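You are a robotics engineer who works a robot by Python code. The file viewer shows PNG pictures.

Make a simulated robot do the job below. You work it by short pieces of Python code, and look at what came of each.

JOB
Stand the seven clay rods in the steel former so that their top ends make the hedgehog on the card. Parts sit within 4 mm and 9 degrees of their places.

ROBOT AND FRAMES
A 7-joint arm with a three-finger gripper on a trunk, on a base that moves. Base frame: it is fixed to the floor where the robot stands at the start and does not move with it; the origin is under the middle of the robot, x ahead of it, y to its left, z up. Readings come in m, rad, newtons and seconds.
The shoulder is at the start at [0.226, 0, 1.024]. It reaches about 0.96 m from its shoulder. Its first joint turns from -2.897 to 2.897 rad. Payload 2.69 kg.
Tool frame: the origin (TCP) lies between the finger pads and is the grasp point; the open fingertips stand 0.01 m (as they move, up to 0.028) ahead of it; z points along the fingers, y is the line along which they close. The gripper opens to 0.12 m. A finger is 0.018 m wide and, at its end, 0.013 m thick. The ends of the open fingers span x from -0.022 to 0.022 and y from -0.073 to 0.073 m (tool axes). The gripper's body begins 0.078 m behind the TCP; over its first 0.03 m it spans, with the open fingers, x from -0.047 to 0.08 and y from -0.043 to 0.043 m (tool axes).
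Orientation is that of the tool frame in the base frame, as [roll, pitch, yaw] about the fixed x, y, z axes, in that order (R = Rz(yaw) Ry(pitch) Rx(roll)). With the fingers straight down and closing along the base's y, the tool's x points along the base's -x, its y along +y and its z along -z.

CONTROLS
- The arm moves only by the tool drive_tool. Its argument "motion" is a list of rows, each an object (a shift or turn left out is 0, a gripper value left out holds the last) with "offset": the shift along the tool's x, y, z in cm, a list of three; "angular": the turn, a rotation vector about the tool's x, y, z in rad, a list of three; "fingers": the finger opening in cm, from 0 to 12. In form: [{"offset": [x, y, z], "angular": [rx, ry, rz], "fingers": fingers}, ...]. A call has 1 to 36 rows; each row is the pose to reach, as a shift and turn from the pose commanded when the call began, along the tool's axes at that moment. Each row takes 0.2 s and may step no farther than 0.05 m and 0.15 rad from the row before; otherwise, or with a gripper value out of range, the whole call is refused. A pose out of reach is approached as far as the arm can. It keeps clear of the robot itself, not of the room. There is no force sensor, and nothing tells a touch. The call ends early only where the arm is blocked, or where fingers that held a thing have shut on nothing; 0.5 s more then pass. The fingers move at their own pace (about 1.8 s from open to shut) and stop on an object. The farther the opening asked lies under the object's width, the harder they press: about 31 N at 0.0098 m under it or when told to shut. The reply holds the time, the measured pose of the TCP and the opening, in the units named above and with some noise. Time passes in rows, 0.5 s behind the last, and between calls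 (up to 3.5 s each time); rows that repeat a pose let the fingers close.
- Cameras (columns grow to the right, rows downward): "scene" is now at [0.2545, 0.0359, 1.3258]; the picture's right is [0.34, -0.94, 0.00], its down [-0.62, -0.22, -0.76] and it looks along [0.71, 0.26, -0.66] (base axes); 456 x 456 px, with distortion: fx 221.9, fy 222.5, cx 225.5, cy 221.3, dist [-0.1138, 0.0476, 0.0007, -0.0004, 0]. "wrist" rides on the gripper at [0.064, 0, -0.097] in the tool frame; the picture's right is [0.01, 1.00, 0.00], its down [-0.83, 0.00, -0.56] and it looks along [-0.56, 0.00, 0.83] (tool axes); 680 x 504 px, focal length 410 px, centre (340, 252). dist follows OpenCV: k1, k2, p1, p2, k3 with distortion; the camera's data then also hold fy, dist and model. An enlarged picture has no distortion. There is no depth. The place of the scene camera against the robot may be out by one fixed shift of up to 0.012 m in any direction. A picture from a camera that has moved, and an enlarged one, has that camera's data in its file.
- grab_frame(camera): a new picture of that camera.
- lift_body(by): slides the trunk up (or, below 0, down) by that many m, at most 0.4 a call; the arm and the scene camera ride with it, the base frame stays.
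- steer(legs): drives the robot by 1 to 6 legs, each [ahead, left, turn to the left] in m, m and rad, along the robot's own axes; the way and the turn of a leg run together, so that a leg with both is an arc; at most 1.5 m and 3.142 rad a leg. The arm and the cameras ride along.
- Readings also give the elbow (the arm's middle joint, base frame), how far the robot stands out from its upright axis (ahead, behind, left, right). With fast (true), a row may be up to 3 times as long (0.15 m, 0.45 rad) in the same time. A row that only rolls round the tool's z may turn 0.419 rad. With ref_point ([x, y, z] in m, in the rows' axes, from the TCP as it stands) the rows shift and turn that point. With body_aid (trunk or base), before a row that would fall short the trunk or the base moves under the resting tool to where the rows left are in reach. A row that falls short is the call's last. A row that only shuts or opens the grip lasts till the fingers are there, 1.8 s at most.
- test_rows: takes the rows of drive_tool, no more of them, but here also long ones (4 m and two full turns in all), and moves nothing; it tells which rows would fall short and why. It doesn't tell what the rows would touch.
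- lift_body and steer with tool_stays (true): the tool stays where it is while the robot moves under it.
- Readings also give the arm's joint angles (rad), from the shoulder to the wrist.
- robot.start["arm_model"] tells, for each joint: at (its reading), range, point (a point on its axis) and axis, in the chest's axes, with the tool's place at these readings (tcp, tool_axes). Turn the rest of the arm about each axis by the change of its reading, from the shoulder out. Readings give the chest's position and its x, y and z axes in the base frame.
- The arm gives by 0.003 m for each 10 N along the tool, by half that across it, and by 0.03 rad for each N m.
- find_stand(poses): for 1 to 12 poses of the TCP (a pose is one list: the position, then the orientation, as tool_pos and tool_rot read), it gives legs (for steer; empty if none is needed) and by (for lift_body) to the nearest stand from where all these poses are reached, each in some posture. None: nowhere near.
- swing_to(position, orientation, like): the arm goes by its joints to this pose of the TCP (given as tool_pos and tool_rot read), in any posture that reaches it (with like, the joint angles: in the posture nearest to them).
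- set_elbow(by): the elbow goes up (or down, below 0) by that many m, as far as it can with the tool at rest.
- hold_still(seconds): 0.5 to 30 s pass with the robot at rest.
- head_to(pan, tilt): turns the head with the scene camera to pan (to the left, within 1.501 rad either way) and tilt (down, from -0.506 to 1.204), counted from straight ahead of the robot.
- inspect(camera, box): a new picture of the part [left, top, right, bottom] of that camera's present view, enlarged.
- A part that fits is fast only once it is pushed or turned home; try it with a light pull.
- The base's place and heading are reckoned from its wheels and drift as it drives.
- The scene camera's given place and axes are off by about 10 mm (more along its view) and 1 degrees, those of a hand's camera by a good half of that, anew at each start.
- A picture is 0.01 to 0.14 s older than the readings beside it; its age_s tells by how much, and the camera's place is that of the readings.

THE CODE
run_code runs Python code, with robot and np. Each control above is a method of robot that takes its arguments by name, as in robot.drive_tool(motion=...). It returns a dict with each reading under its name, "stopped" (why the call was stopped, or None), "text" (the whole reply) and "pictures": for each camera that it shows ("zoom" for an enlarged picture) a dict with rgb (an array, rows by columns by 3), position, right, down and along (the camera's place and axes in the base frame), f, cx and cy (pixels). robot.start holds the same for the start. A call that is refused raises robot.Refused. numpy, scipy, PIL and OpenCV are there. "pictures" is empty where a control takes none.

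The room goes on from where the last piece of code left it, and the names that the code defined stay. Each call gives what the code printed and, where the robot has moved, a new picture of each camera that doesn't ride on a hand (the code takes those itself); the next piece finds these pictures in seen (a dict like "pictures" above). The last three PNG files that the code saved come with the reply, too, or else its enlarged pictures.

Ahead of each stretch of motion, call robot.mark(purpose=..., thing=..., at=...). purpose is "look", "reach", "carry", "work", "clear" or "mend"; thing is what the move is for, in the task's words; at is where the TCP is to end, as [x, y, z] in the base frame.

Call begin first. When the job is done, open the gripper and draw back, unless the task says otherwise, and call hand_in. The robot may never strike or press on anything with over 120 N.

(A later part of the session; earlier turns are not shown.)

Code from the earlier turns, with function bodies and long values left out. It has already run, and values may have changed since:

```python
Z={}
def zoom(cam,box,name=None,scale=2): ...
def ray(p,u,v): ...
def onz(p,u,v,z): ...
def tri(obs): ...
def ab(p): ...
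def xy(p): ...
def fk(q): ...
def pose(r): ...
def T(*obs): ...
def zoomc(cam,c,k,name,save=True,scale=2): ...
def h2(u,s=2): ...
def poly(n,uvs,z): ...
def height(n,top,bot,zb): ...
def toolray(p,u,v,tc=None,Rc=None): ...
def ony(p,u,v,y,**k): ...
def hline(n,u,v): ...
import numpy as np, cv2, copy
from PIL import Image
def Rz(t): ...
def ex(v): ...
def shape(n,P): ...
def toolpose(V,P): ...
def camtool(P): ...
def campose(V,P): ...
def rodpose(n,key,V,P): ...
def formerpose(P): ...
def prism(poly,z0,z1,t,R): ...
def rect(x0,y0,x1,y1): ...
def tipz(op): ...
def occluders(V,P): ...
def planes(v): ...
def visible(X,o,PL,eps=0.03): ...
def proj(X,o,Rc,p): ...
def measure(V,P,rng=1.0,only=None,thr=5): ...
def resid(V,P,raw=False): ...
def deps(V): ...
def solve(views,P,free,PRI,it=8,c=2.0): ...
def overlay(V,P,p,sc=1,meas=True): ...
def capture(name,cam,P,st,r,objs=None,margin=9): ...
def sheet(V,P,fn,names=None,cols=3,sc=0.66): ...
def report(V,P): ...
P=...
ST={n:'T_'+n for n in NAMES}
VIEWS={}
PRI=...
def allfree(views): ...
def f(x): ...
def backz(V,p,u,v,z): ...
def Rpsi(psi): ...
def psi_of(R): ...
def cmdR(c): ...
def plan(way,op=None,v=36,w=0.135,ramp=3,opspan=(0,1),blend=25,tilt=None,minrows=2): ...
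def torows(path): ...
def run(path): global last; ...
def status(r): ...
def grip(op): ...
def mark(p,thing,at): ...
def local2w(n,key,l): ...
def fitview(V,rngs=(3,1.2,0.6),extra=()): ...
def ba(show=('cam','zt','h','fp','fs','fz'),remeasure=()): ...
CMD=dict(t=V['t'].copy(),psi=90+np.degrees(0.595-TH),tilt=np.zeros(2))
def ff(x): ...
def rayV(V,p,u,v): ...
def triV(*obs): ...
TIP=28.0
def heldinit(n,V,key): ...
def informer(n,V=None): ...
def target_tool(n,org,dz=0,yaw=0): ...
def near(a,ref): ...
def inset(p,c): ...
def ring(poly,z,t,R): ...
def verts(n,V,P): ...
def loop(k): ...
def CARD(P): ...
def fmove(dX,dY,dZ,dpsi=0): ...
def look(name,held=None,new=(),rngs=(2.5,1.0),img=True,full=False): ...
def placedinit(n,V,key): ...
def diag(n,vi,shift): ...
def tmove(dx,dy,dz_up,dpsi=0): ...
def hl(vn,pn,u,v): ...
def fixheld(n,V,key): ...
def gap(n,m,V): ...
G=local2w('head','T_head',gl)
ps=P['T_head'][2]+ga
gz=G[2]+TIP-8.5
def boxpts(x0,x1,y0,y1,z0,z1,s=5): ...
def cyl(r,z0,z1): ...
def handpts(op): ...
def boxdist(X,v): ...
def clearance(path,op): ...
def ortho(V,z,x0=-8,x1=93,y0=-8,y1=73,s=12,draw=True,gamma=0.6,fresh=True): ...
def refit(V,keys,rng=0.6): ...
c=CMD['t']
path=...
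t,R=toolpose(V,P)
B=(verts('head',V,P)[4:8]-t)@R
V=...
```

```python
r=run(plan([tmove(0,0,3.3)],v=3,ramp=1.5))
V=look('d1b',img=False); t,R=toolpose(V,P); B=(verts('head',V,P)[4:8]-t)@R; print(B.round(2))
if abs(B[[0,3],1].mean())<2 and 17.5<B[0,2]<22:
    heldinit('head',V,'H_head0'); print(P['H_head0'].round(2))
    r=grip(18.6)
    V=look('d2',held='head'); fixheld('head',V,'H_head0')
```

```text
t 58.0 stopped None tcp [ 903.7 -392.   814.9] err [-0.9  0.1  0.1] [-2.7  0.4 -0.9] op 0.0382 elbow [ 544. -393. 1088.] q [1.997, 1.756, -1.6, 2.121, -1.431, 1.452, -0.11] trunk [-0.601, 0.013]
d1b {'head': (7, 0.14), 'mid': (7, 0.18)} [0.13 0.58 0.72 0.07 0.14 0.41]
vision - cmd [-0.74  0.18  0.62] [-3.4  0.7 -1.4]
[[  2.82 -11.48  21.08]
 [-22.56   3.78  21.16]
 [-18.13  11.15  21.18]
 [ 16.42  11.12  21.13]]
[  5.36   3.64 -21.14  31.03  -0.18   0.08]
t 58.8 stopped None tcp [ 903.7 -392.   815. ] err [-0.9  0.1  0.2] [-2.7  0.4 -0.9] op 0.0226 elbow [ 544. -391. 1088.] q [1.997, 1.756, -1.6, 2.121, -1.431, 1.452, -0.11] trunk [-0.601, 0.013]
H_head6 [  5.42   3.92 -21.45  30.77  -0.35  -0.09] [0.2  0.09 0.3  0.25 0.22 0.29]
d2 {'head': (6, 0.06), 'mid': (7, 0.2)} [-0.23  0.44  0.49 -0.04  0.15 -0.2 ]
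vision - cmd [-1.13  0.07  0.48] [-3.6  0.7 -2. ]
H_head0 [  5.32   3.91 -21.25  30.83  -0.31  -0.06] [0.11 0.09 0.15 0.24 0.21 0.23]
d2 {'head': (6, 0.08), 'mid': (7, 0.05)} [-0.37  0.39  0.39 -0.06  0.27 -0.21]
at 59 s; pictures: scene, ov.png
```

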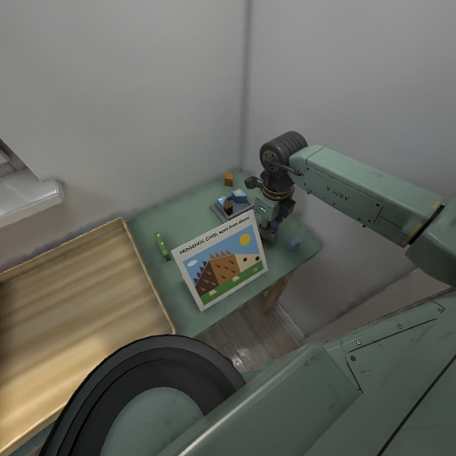

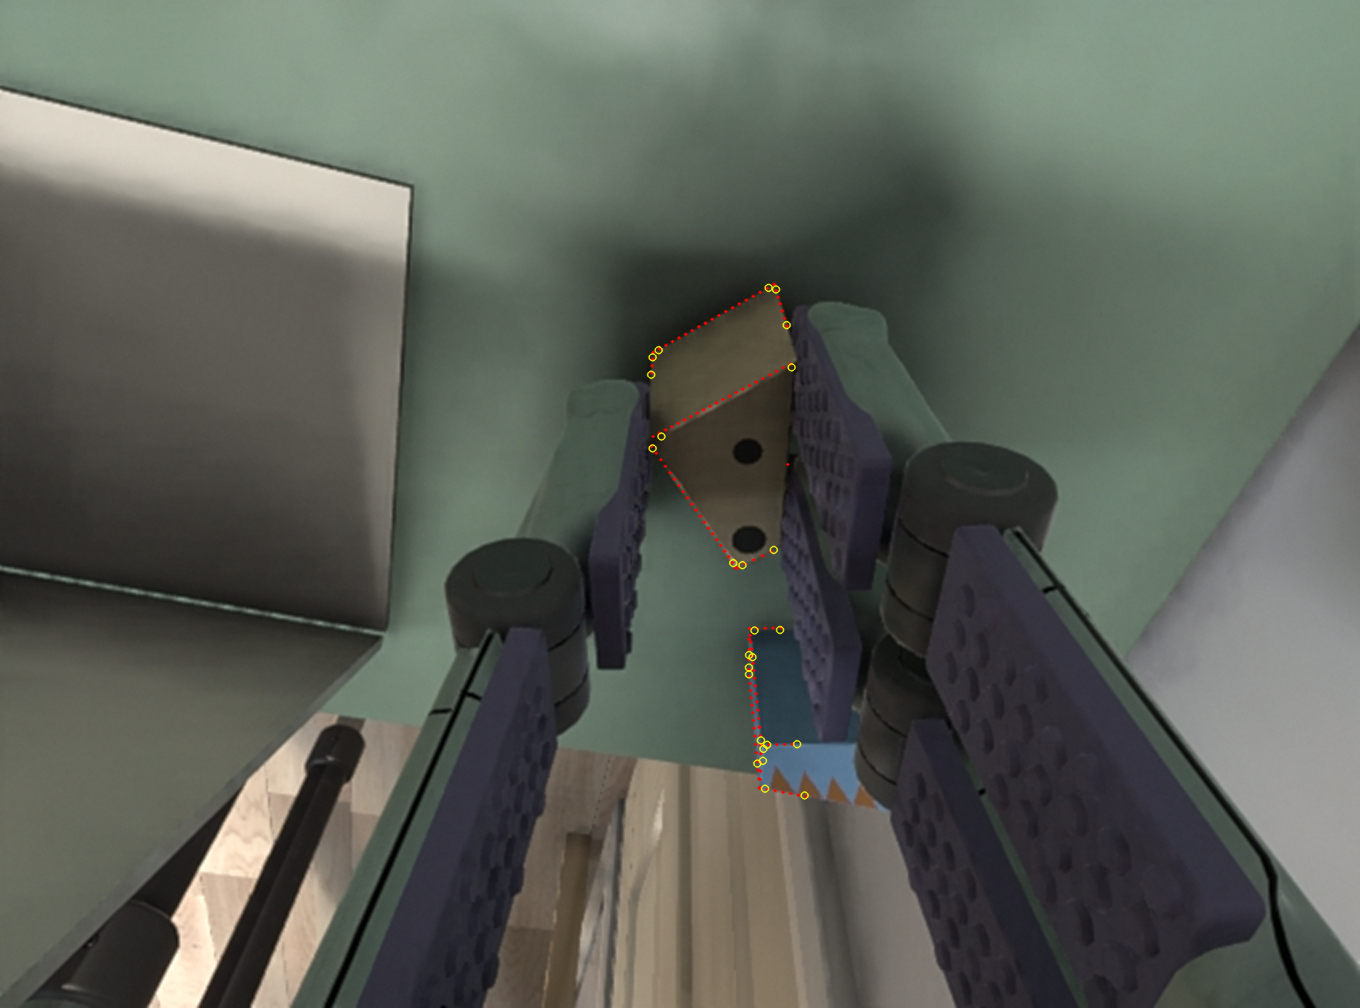

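```python
Wf,Hf=P['fs'][:2]; Y0=informer('sun')[0,1]-P['S_head'][1]; print(Y0)
t,R=target_tool('head',[Wf-P['S_head'][0]-2.0,Y0-3],dz=24); ps=near(psi_of(R),-30); print(t,ps)
c=CMD['t']
path=plan([(c[0]+3,c[1]-10,c[2]+40,CMD['psi']),(965,-408,c[2]+50,CMD['psi']+10),(t[0]-2,t[1],t[2]+20,ps),(*t,ps)],v=24,w=0.12,blend=18,ramp=2.5); print(len(path),clearance(path,23))
mark('carry','head rod',t+[3,-2,-15])
r=run(path)
V=look('d3',new=['H_head0'],rngs=(2,0.8),full=True); print(informer('head',V)[:8].round(2),gap('head','sun',V))
```

```text
15.806248192021041
[1031.9384 -396.2981  847.0552] -30.519762240104694
12 {'card': (10.4, 'body', 0), 'back': (113.1, 'wrist2', 11), 'right': (56.2, 'wrist2', 4)}
t 61.8 stopped None tcp [1031.8 -395.9  846.4] err [-0.1  0.4 -0.7] [-2.1  4.3  3. ] op 0.0226 elbow [ 671. -410. 1084.] q [1.635, 1.735, -1.555, 1.792, -1.408, 1.552, -0.897] trunk [-0.601, 0.013]
cam [ 1.3  -5.25  3.81  5.58 10.79  2.75] [0.11 0.11 0.21 0.25 0.28 0.75]
zt [758.78] [0.22]
fp [1043.5  -377.38  -89.62] [0.1  0.11 0.04]
H_head0 [  5.31   3.93 -21.23  30.93  -0.41  -0.07] [0.12 0.12 0.17 0.19 0.15 0.18]
d3 {'sun': (7, 0.11), 'cloud': (4, 0.17), 'dark': (5, 0.22), 'head': (6, 0.06), 'mid': (9, 0.11), 'body': (6, 0.02), 'former': (9, 0.16)} [-0.29 -0.3  -0.27  0.18 -0.51  0.11]
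vision - cmd [-0.35 -0.48 -0.92] [-1.5  2.1  1.9]
[[53.46 11.82 22.97]
 [83.02 11.89 22.94]
 [83.   20.52 22.86]
 [53.4  38.25 22.74]
 [53.5  12.13 58.27]
 [83.06 12.2  58.24]
 [83.04 20.83 58.16]
 [53.44 38.56 58.04]] [4.99 4.9  4.66 4.56]
at 62 s; pictures: scene, ov.png
```

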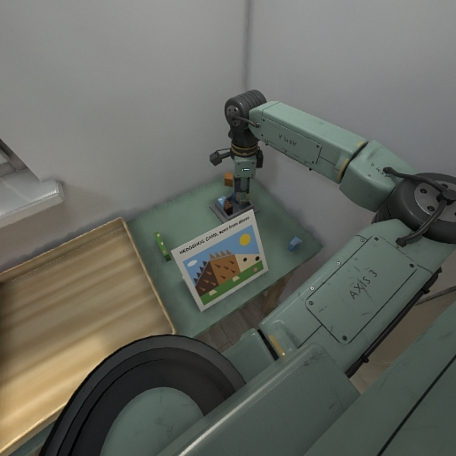

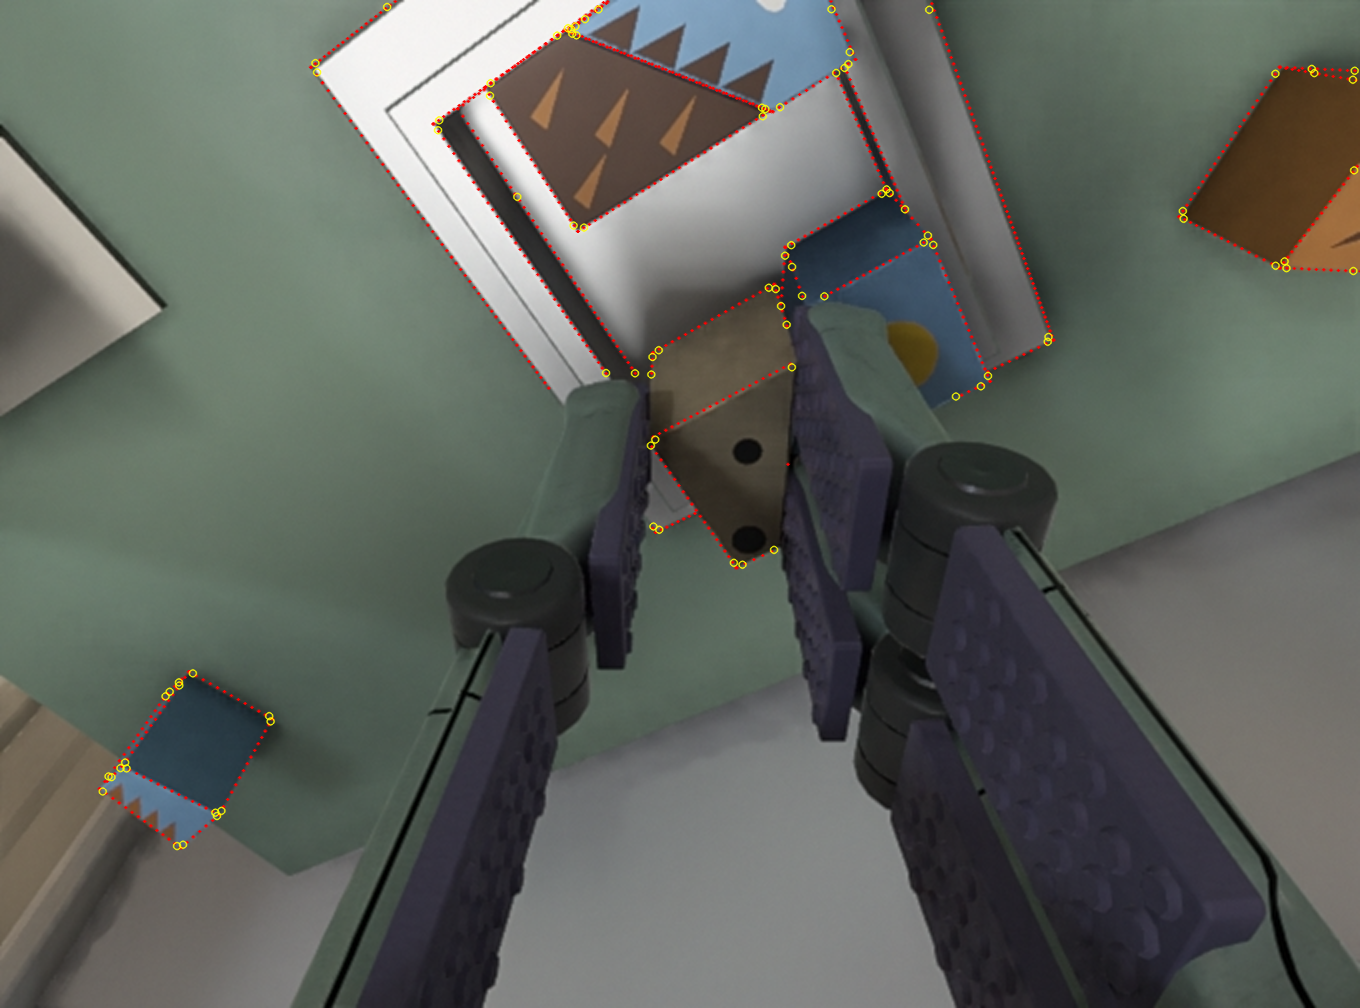

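```python
def tipsz(V):
    t,R=toolpose(V,P); tf,Rf=formerpose(P); o=V['op']/2
    return ((np.array([[0,-o-3,TIP],[22,o+3,TIP],[-22,o+3,TIP]])@R.T+t-tf)@Rf)[:,2].round(2)
r=run(plan([fmove(0,1.8,-8.5),fmove(1.8,4.0,-12.2)],v=4,ramp=2,blend=1.5))
V=look('d4',rngs=(2,0.8)); print(informer('head',V)[:8].round(2),gap('head','sun',V),tipsz(V))
```

```text
t 63.6 stopped None tcp [1035.4 -397.8  835.5] err [-0.6  0.3  0.6] [-1.4  1.5  3. ] op 0.0226 elbow [ 675. -410. 1077.] q [1.625, 1.723, -1.573, 1.785, -1.424, 1.538, -0.897] trunk [-0.601, 0.013]
d4 {'sun': (5, 0.11), 'cloud': (3, 0.06), 'dark': (4, 0.23), 'head': (5, 0.06), 'mid': (9, 0.12), 'body': (6, 0.02), 'former': (10, 0.14)} [0.21 0.19 0.01 0.05 0.32 0.32]
vision - cmd [-1.08  0.3   1.01] [-1.5  1.6  1.7]
[[54.48 15.14 12.7 ]
 [84.04 15.2  12.67]
 [84.02 23.83 12.6 ]
 [54.42 41.56 12.49]
 [54.52 15.43 48.  ]
 [84.08 15.49 47.97]
 [84.06 24.12 47.89]
 [54.46 41.86 47.78]] [1.06 0.97 0.74 0.66] [41.14 41.07 41.17]
at 64 s; pictures: scene, ov.png
```

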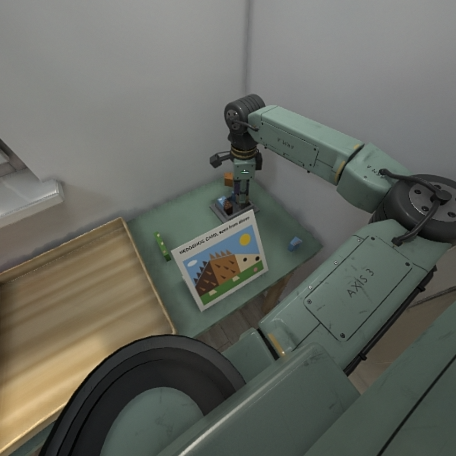

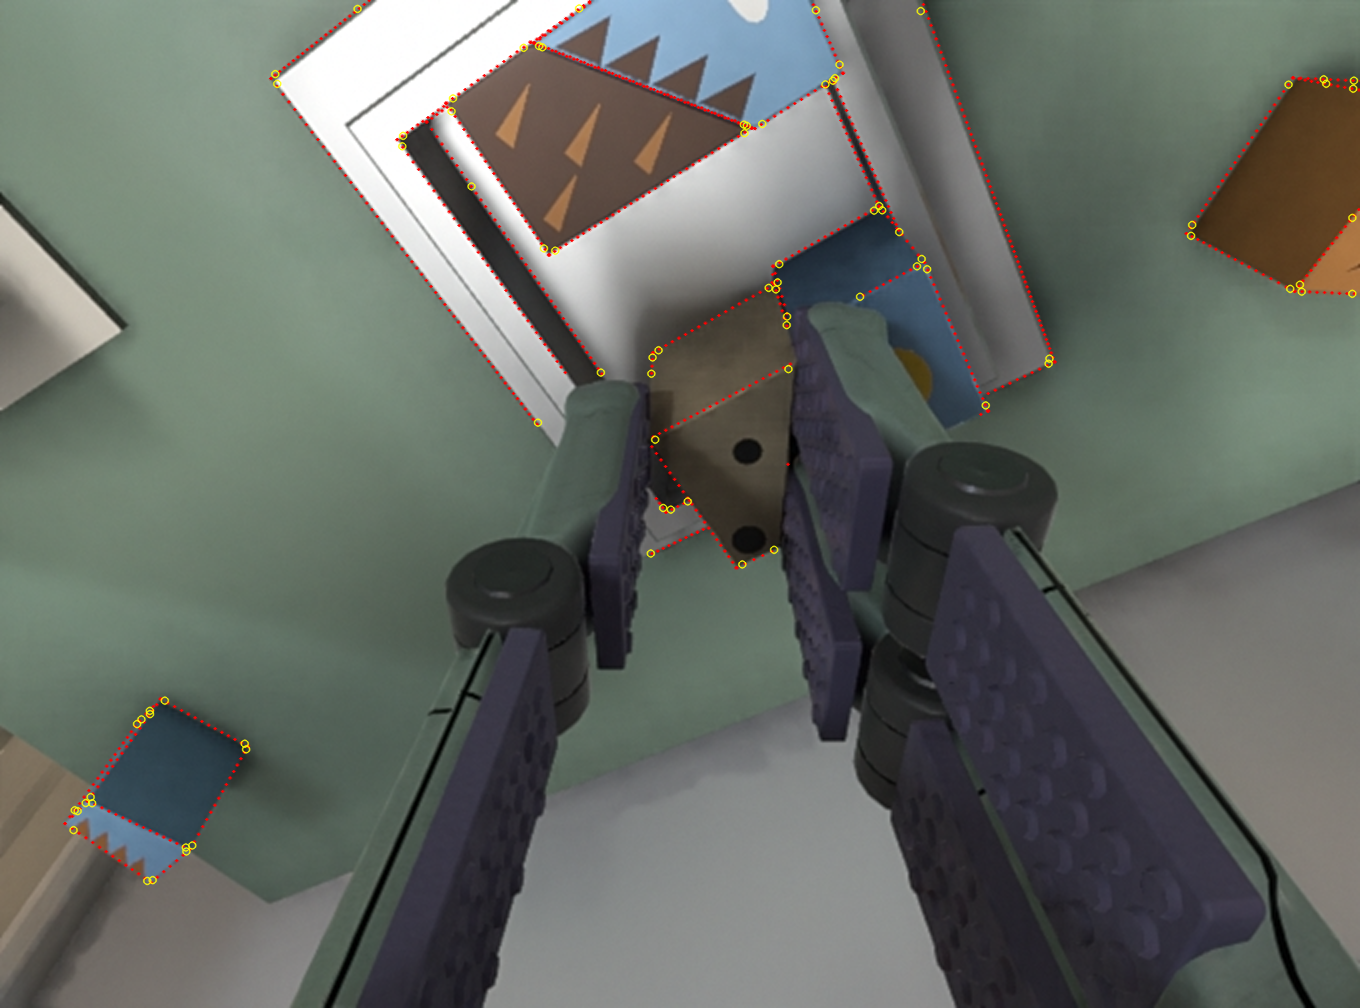

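```python
r=run(plan([fmove(0.6,0.45,-3.6)],v=2,ramp=1.5))
V=look('d5',rngs=(2,0.8),img=False); print(informer('head',V)[:8].round(2),gap('head','sun',V),tipsz(V))
p=zoomc('wrist',(385,175),4,'d5z',scale=1)
p=zoomc('scene',(236,203),6,'d5s')
```

```text
t 64.8 stopped None tcp [1036.1 -398.5  832.4] err [-0.3  0.1  1.1] [1.7 0.9 4. ] op 0.0223 elbow [ 673. -411. 1075.] q [1.623, 1.717, -1.58, 1.78, -1.428, 1.536, -0.902] trunk [-0.601, 0.013]
d5 {'sun': (5, 0.11), 'cloud': (4, 0.06), 'dark': (4, 0.22), 'head': (6, 0.06), 'mid': (9, 0.12), 'body': (6, 0.02), 'former': (10, 0.13)} [-0.76  0.19 -0.44 -0.08  1.   -1.02]
vision - cmd [-1.11 -0.12  1.13] [1.5 2.2 1.4]
[[55.33 15.52  9.25]
 [84.89 15.57  9.13]
 [84.87 24.21  9.05]
 [55.28 41.95  9.02]
 [55.48 15.83 44.55]
 [85.04 15.89 44.43]
 [85.02 24.52 44.35]
 [55.43 42.26 44.32]] [ 0.16  0.09 -0.24 -0.31] [37.68 37.61 37.61]
at 65 s; pictures: scene, d5z.png, d5s.png
```

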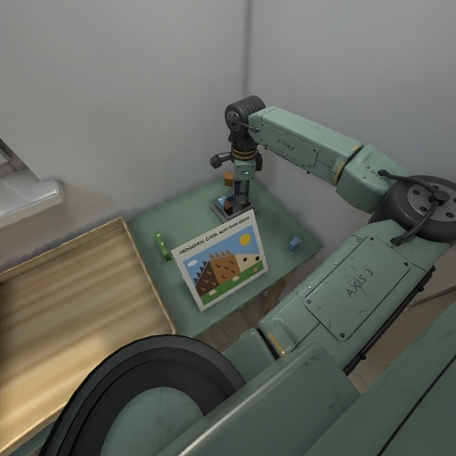

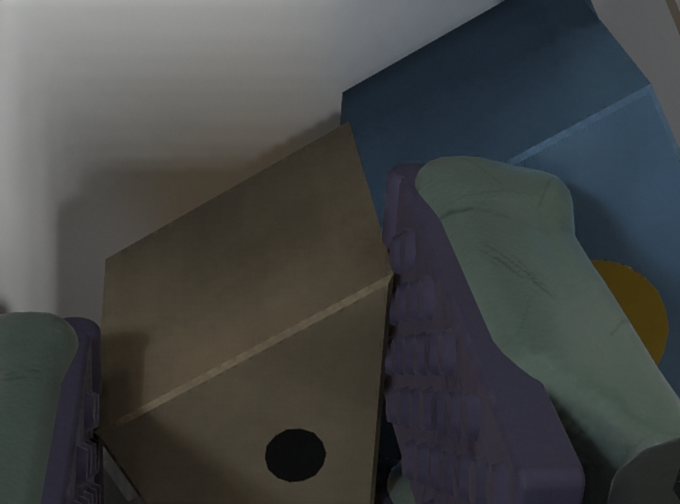

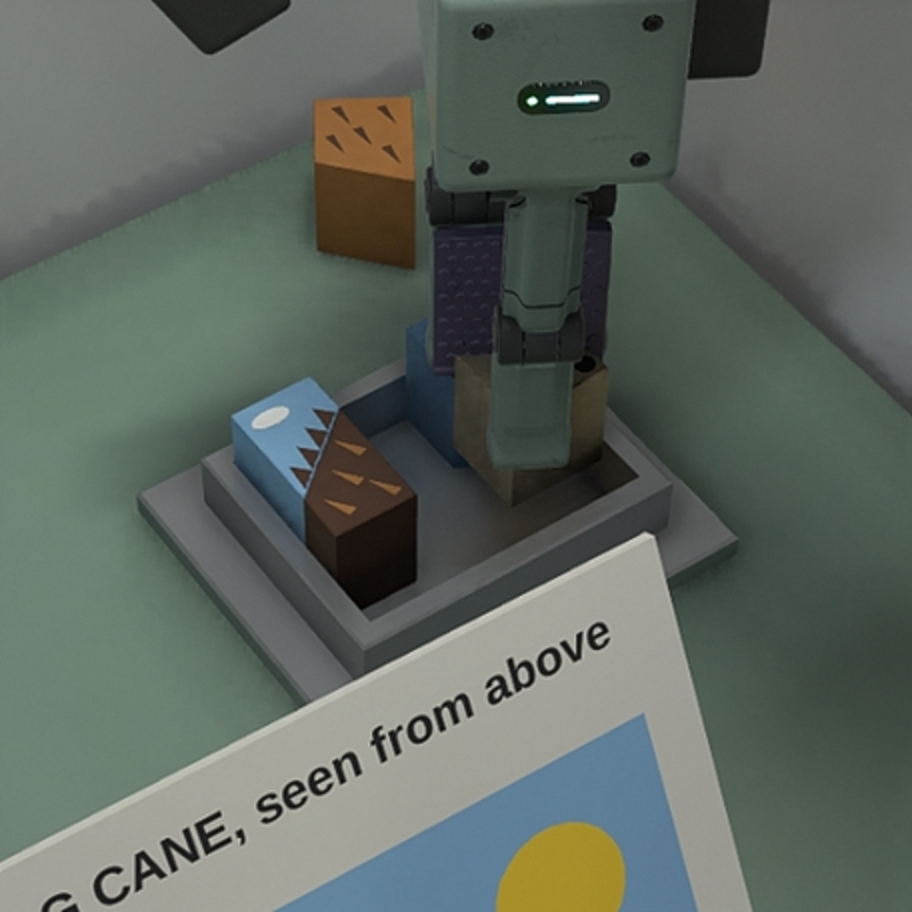

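```python
def grips(*ops): return run([dict(t=CMD['t'].copy(),psi=CMD['psi'],tilt=CMD['tilt'].copy(),op=o) for o in ops])
mark('clear','head rod',CMD['t']+[0,0,30])
placedinit('head',V,'F_head'); r=grips(21.8,30)
V=look('d6',new=['F_head'],rngs=(1.5,0.8)); print(informer('head',V)[:4].round(2),gap('head','sun',V))
p=zoomc('scene',(236,203),6,'d6s')
```

```text
t 65.8 stopped None tcp [1036.2 -398.7  832.5] err [-0.2 -0.1  1.2] [1.2 0.  2. ] op 0.0296 elbow [ 673. -411. 1075.] q [1.623, 1.717, -1.58, 1.778, -1.428, 1.534, -0.901] trunk [-0.601, 0.013]
F_head [1035.73 -405.2   -89.51] [0.1  0.3  0.26]
d6 {'sun': (6, 0.09), 'cloud': (4, 0.06), 'dark': (4, 0.22), 'head': (3, 0.25), 'mid': (9, 0.11), 'body': (6, 0.03), 'former': (10, 0.14)} [-0.73  0.22 -0.4   0.06  1.08 -0.3 ]
vision - cmd [-0.99 -0.32  1.26] [1.4 1.5 0.8]
[[55.34 15.61  0.4 ]
 [84.9  15.66  0.4 ]
 [84.89 24.3   0.4 ]
 [55.29 42.04  0.4 ]] [ 0.06 -0.01  0.06 -0.01]
at 66 s; pictures: scene, ov.png, d6s.png
```

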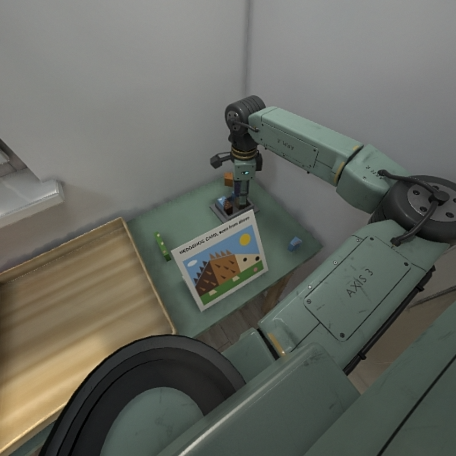

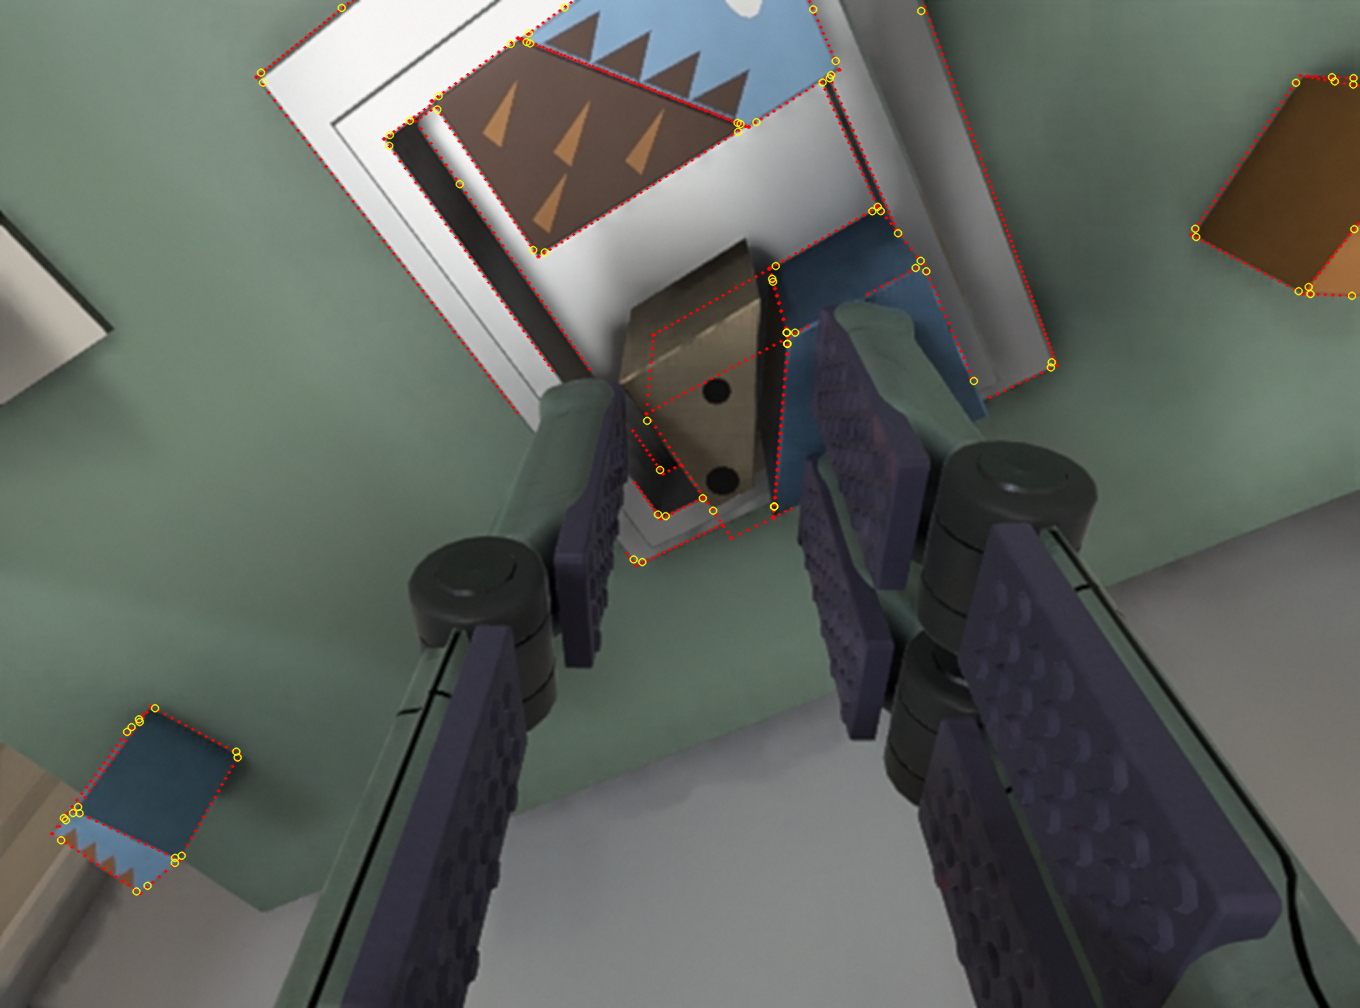

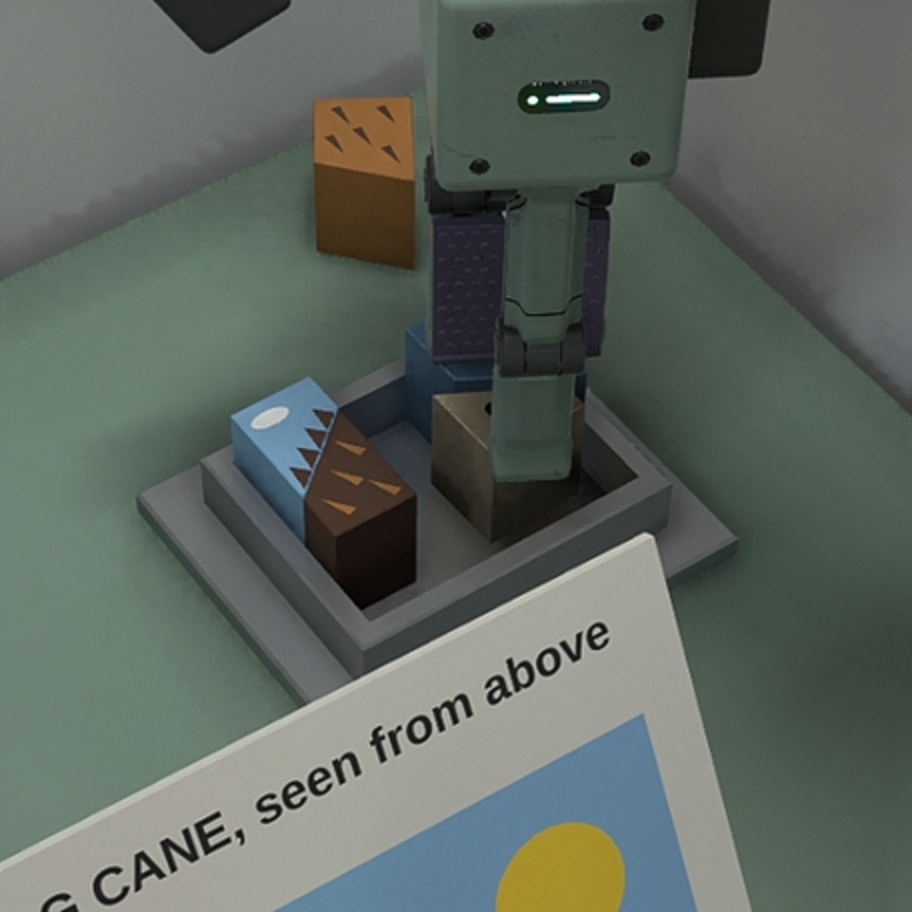

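```python
tf,Rf=formerpose(P)
print((backz(V,V['full'],746/2,238/2,tf[2]+.4)-tf)@Rf,(backz(V,V['full'],632/2,309/2,tf[2]+.4)-tf)@Rf)
d=(backz(V,V['full'],632/2,309/2,tf[2]+.4)-verts('head',V,P)[0])[:2]; P['F_head'][:2]+=d; PRI['F_head']=(P['F_head'].copy(),np.array([3,3,5.]))
refit(V,['F_head'],1.5); refit(V,['F_head'],0.6)
print(informer('head',V)[:4].round(2),P['F_head'])
ba(show=('fs','F_sun','F_dark','F_cloud1','F_head','S_mid','S_body','S_grass'))
for n in ('sun','cloud','dark','head'): print(n,informer(n,V)[:4,:2].round(2).tolist())
Image.fromarray(overlay(V,P,V['full'],2)).save('ov.png')
```

```text
[47.7323 40.9279  0.4   ] [48.5087 14.7224  0.4   ]
d6 {'sun': (8, 0.08), 'cloud': (4, 0.06), 'dark': (4, 0.22), 'head': (7, 0.15), 'mid': (7, 0.48), 'body': (4, 0.04), 'former': (9, 0.14)} [-0.74  0.22 -0.37  0.33  1.02 -0.25]
d6 {'sun': (8, 0.08), 'cloud': (4, 0.06), 'dark': (4, 0.22), 'head': (7, 0.15), 'mid': (9, 0.11), 'body': (6, 0.03), 'former': (10, 0.13)} [-0.74  0.22 -0.38  0.26  1.03 -0.26]
[[48.18 14.69  0.4 ]
 [77.72 15.6   0.4 ]
 [77.46 24.23  0.4 ]
 [47.36 41.11  0.4 ]] [1035.1872 -397.7766  -87.8537]
fs [84.65 64.71  6.09] [0.07 0.05 0.02]
F_sun [1060.43 -404.86  -89.6 ] [0.11 0.11 0.06]
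F_dark [1039.2  -347.61  -89.47] [0.09 0.09 0.1 ]
F_cloud1 [1063.71 -347.7   -89.43] [0.09 0.09 0.12]
F_head [1035.29 -397.77  -87.78] [0.12 0.12 0.2 ]
S_mid [28.49 13.67 22.57] [0.03 0.07 0.08]
S_body [28.52 35.43 26.57] [0.05 0.1  0.11]
S_grass [83.35 13.58 13.48] [0.11 0.07 0.1 ]
sun [[55.21, 42.1], [84.7, 24.39], [84.72, 64.7], [55.22, 64.71]]
cloud [[0.61, 30.33], [25.1, 51.03], [25.06, 64.69], [0.51, 64.62]]
dark [[0.33, 15.65], [24.84, 15.7], [24.77, 50.99], [0.3, 30.3]]
head [[48.2, 14.66], [77.71, 15.59], [77.44, 24.21], [47.37, 41.08]]
at 66 s; pictures: ov.png
```

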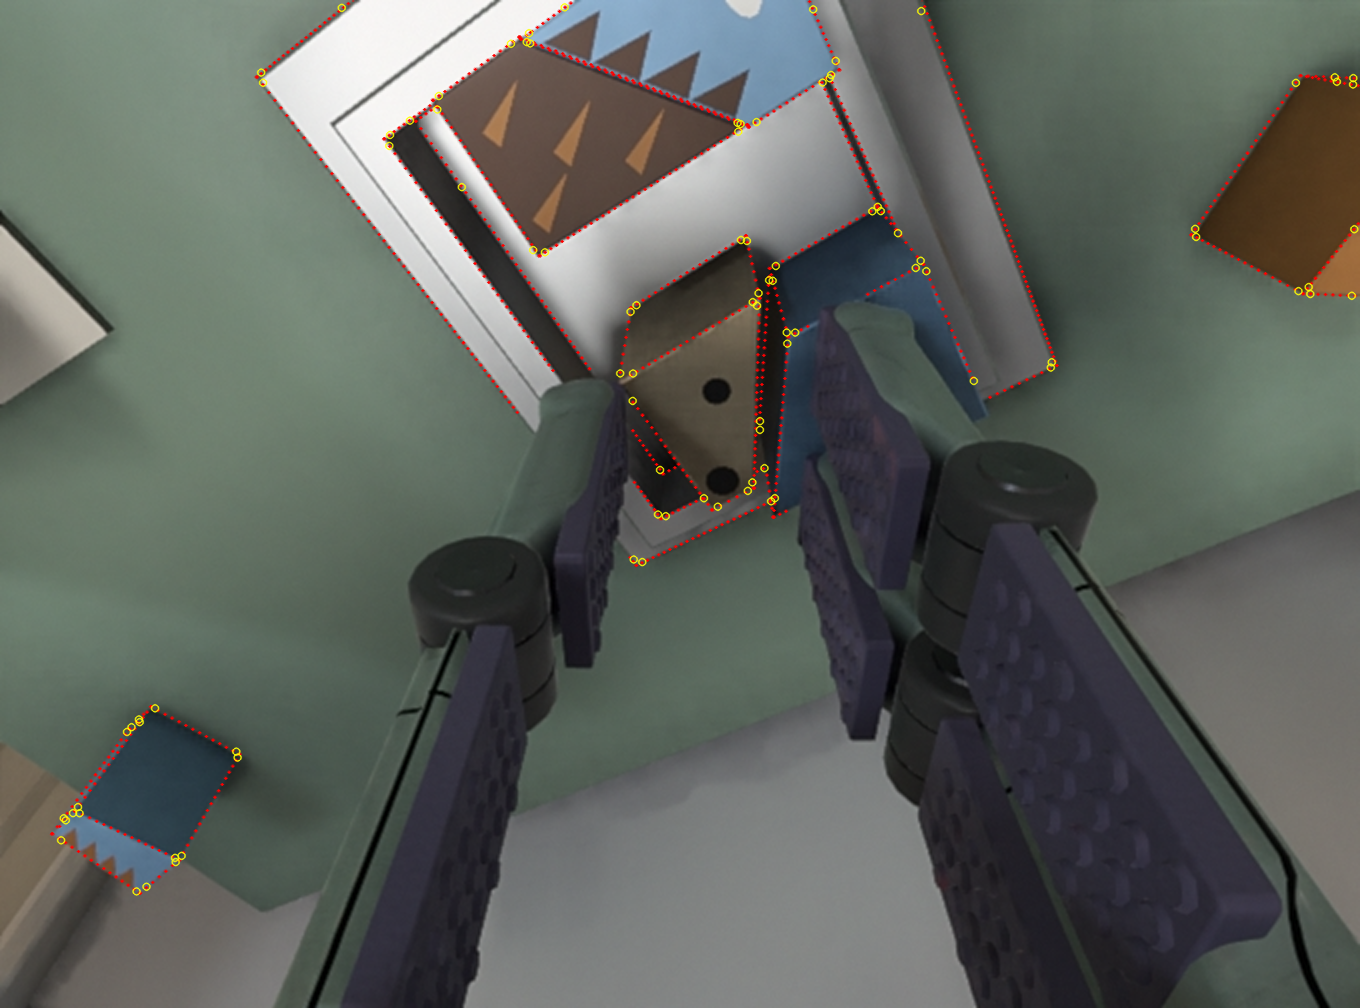

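```python
def fpt(X,Y,Zz):
    tf,Rf=formerpose(P); return tf+Rf@np.array([X,Y,Zz])
ps=P['fp'][2]
mark('mend','head rod',fpt(82.3,26.5,12+27.3))
c=CMD['t']
r=run(plan([(c[0],c[1],c[2]+9,CMD['psi']),(*fpt(70.5,26,46+27.3),ps)],v=12,ramp=2,blend=3,op=54,opspan=(0.2,1)))
V=look('e0',rngs=(2,0.8))
def infF(V,pts):
    t,R=toolpose(V,P); tf,Rf=formerpose(P); return ((np.array(pts)@R.T+t-tf)@Rf).round(2)
o=V['op']/2; print(infF(V,[[9,-o,27.3],[-9,-o,27.3],[0,-o-13,27.3],[0,o,27.3]]))
```

```text
t 68.1 stopped None tcp [1037.7 -404.4  841.1] err [0.2 1.1 0.9] [3.6 1.  4.8] op 0.0538 elbow [ 676. -411. 1092.] q [1.618, 1.773, -1.602, 1.754, -1.374, 1.506, 0.098] trunk [-0.601, 0.013]
e0 {'sun': (6, 0.04), 'cloud': (8, 0.07), 'dark': (5, 0.13), 'head': (7, 0.17), 'mid': (9, 0.07), 'former': (12, 0.12)} [-0.49 -0.12  0.44  0.33  0.53  0.88]
vision - cmd [-0.11  0.98  1.63] [3.  1.7 3.9]
[[42.5  34.74 47.7 ]
 [42.57 16.74 47.73]
 [29.54 25.69 47.75]
 [96.34 25.95 47.55]]
at 68 s; pictures: scene, ov.png
```

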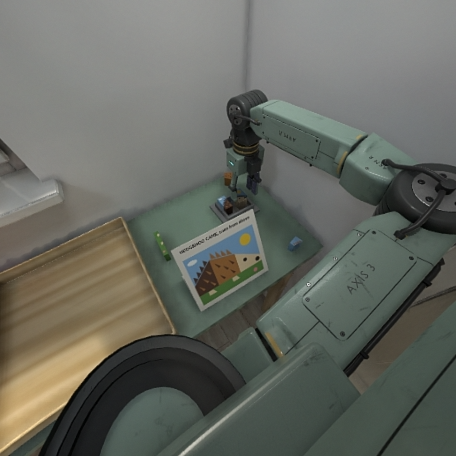

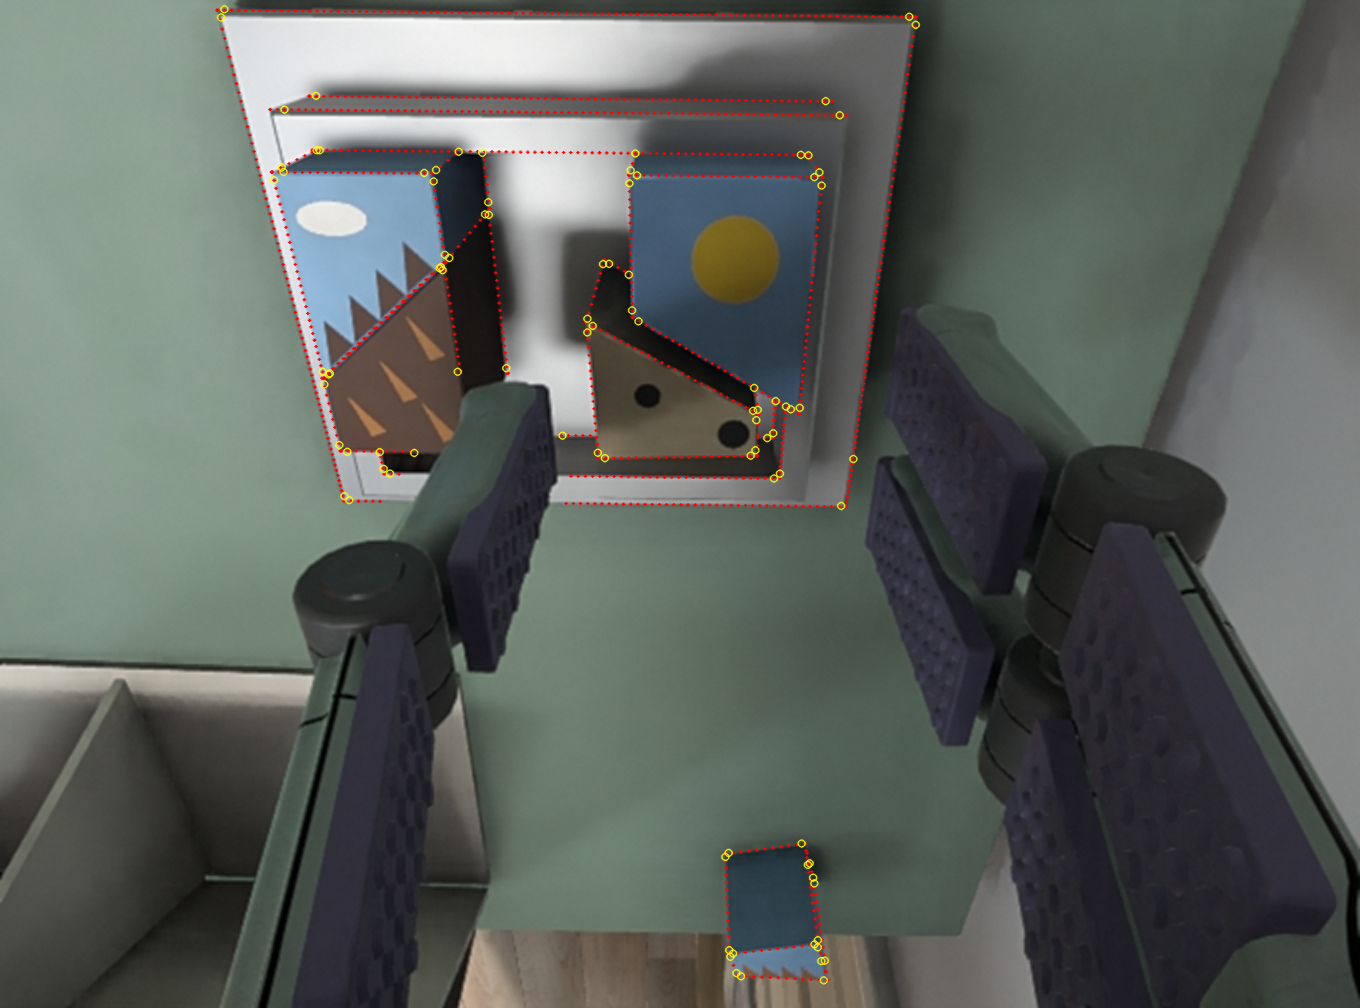

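```python
p1=plan([fmove(1,0,-34),fmove(4,0,-34.5)],v=11,ramp=2,blend=2)
sav=copy.deepcopy(CMD); tgt=fmove(13.2,1.5,-34.5); CMD['t']=p1[-1]['t'].copy(); p2=plan([tgt],v=2.6,ramp=1.5); CMD.update(sav)
r=run(p1+p2)
P['F_head1']=P['F_head'].copy(); P['F_head1'][2]=P['fp'][2]; ST['head']='F_head1'
P['F_head1'][:2]+=(fpt(55.1,15.6,0)-verts('head',dict(st=ST),P)[0])[:2]; PRI['F_head1']=(P['F_head1'].copy(),np.array([2,2,3.]))
V=look('e1',new=['F_head1'],rngs=(1.8,0.8)); print(informer('head',V)[:4].round(2),gap('head','sun',V))
o=V['op']/2; print(infF(V,[[9,-o,27.3],[-9,-o,27.3],[0,-o-13,27.3],[0,o,27.3]]))
Image.fromarray(ortho(V,35.7,45,93,8,70,s=16)).save('or.png')
```

```text
t 70.6 stopped None tcp [1038.9 -417.2  806.7] err [-0.2  1.5  1. ] [3.5 4.  8.8] op 0.0541 elbow [ 682. -414. 1074.] q [1.609, 1.728, -1.658, 1.723, -1.424, 1.464, 0.068] trunk [-0.601, 0.013]
F_head1 [1036.01 -405.02  -89.5 ] [0.07 0.09 0.22]
e1 {'sun': (6, 0.04), 'cloud': (8, 0.12), 'dark': (6, 0.15), 'head': (4, 0.01), 'mid': (5, 0.07), 'former': (8, 0.07)} [-0.28  0.09  0.06 -0.15  0.13 -0.01]
vision - cmd [-0.14  1.36  1.07] [3.3 3.1 7.6]
[[55.19 15.77  0.36]
 [84.71 15.81  0.36]
 [84.7  24.44  0.36]
 [55.15 42.2   0.36]] [-0.07 -0.05 -0.07 -0.05]
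[[ 55.13  36.08  12.63]
 [ 55.27  18.08  12.69]
 [ 42.2   26.98  12.71]
 [109.29  27.49  12.48]]
at 71 s; pictures: scene, ov.png, or.png
```

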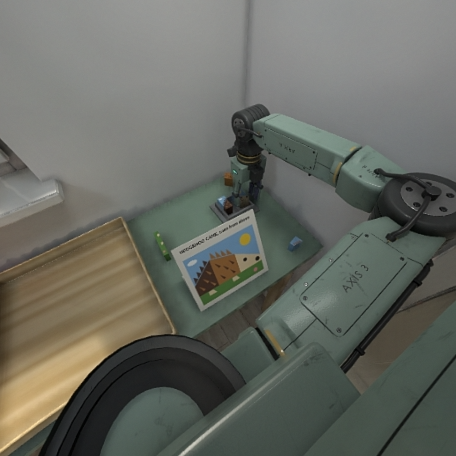

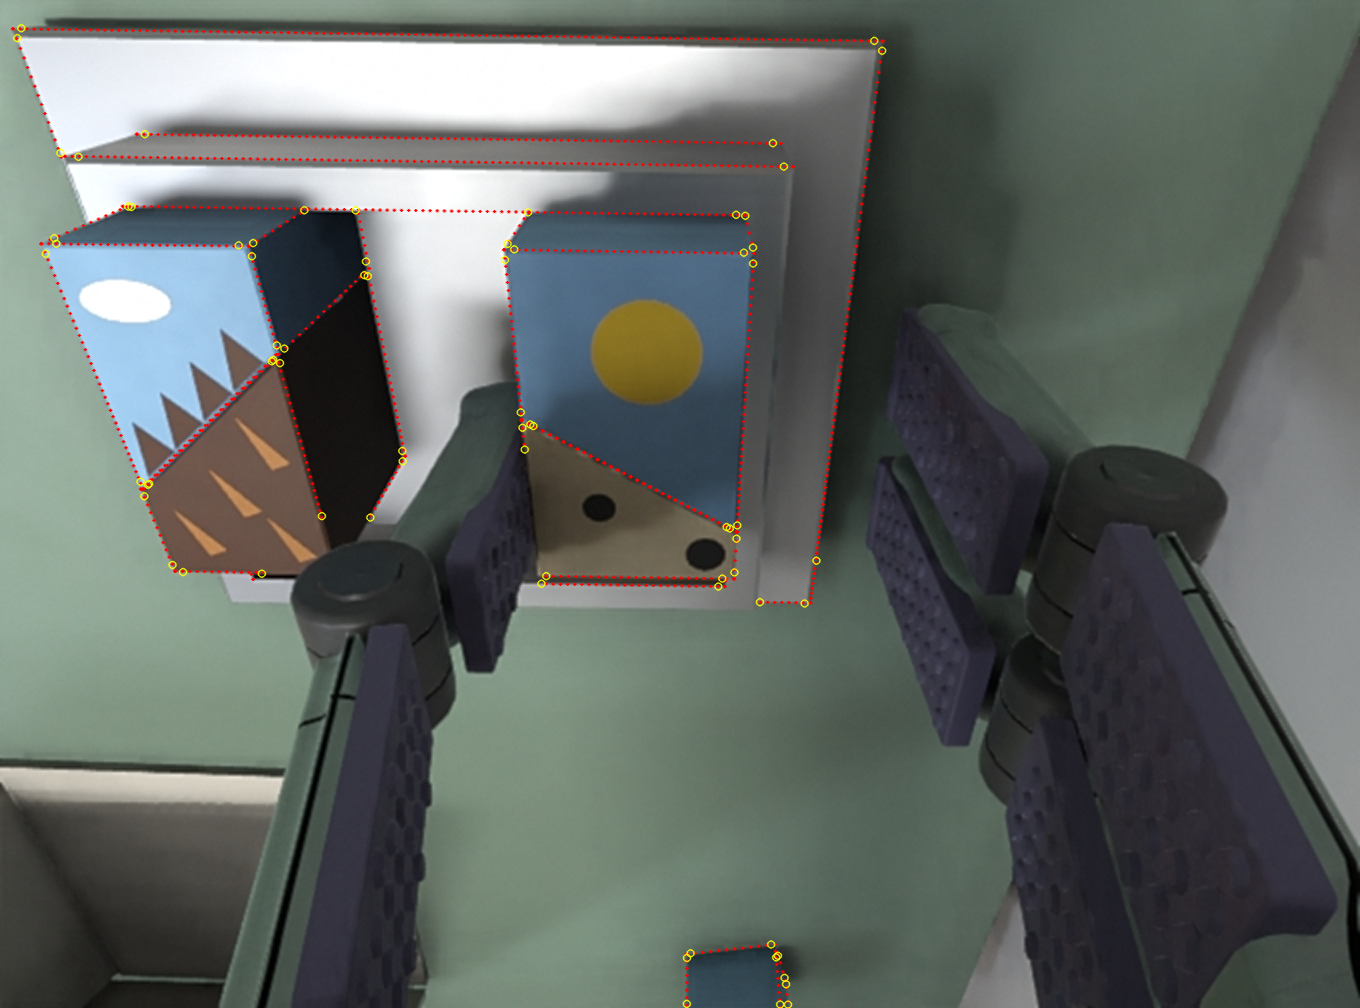

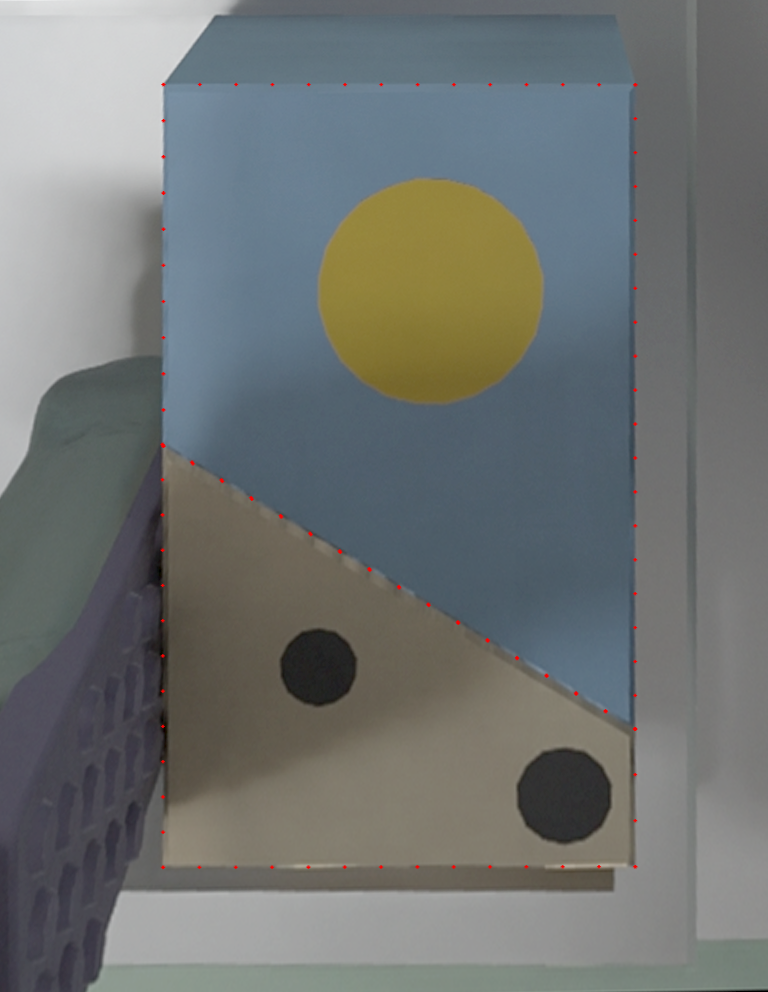

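```python
w,hl_,hr_=P['S_mid']; X0=11.7; gw=hl_+(hr_-hl_)*(X0+9)/w; print(gw)
G=local2w('mid','T_mid',[X0,-gw/2]); gz=G[2]+TIP-10; ps=P['T_mid'][2]+90
c=CMD['t']
p1=plan([fmove(-3.5,0,0),fmove(-3.5,0,66),(G[0]+1,G[1],gz+64,ps),(G[0]+1,G[1],gz+20,ps)],v=26,ramp=2.5,blend=18,op=38,opspan=(0.35,1))
p0=[dict(t=np.array(fmove(-2.5,0,0)[:3]),psi=CMD['psi'],tilt=CMD['tilt'].copy(),op=None)]
path=p0+p1; print(len(path),clearance(path,54))
if min(v[0] for v in clearance(path,54).values())>20:
    mark('reach','middle sky rod',[G[0],G[1],gz])
    r=run(path)
    V=look('f0',full=True); t,R=toolpose(V,P); print(((verts('mid',V,P)[4:8]-t)@R).round(2)); print(P['S_mid'],P['T_mid'])
```

```text
20.13724352421046
21 {'card': (38.4, 'cam', 13), 'back': (81.8, 'cam', 0), 'right': (32.1, 'wrist2', 18)}
t 75.2 stopped None tcp [ 840.8 -431.3  874.1] err [ 7.4 -0.4 41.4] [ -4.1  -4.6 -53.1] op 0.0379 elbow [ 509. -379.  968.] q [2.091, 1.384, -1.213, 2.087, -1.564, 1.969, -1.808] trunk [-0.601, 0.013]
cam [ 1.31 -5.29  3.69  5.72 10.73  2.52] [0.09 0.09 0.2  0.22 0.25 0.62]
zt [758.96] [0.2]
fp [1043.59 -377.35  -89.6 ] [0.08 0.09 0.04]
f0 {'mid': (9, 0.07), 'former': (3, 0.14)} [ 0.17 -0.39  0.19 -0.07  0.09 -0.53]
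vision - cmd [ 7.47 -1.16 41.43] [ -3.4  -4.2 -55.4]
[[ 14.61 -12.6   79.36]
 [-14.33 -19.91  79.46]
 [-13.08   2.6   79.53]
 [ 15.36   1.03  79.4 ]]
[28.4862 13.65   22.5483] [ 833.9809 -433.0247  -76.2347]
at 75 s; pictures: scene, ov.png
```

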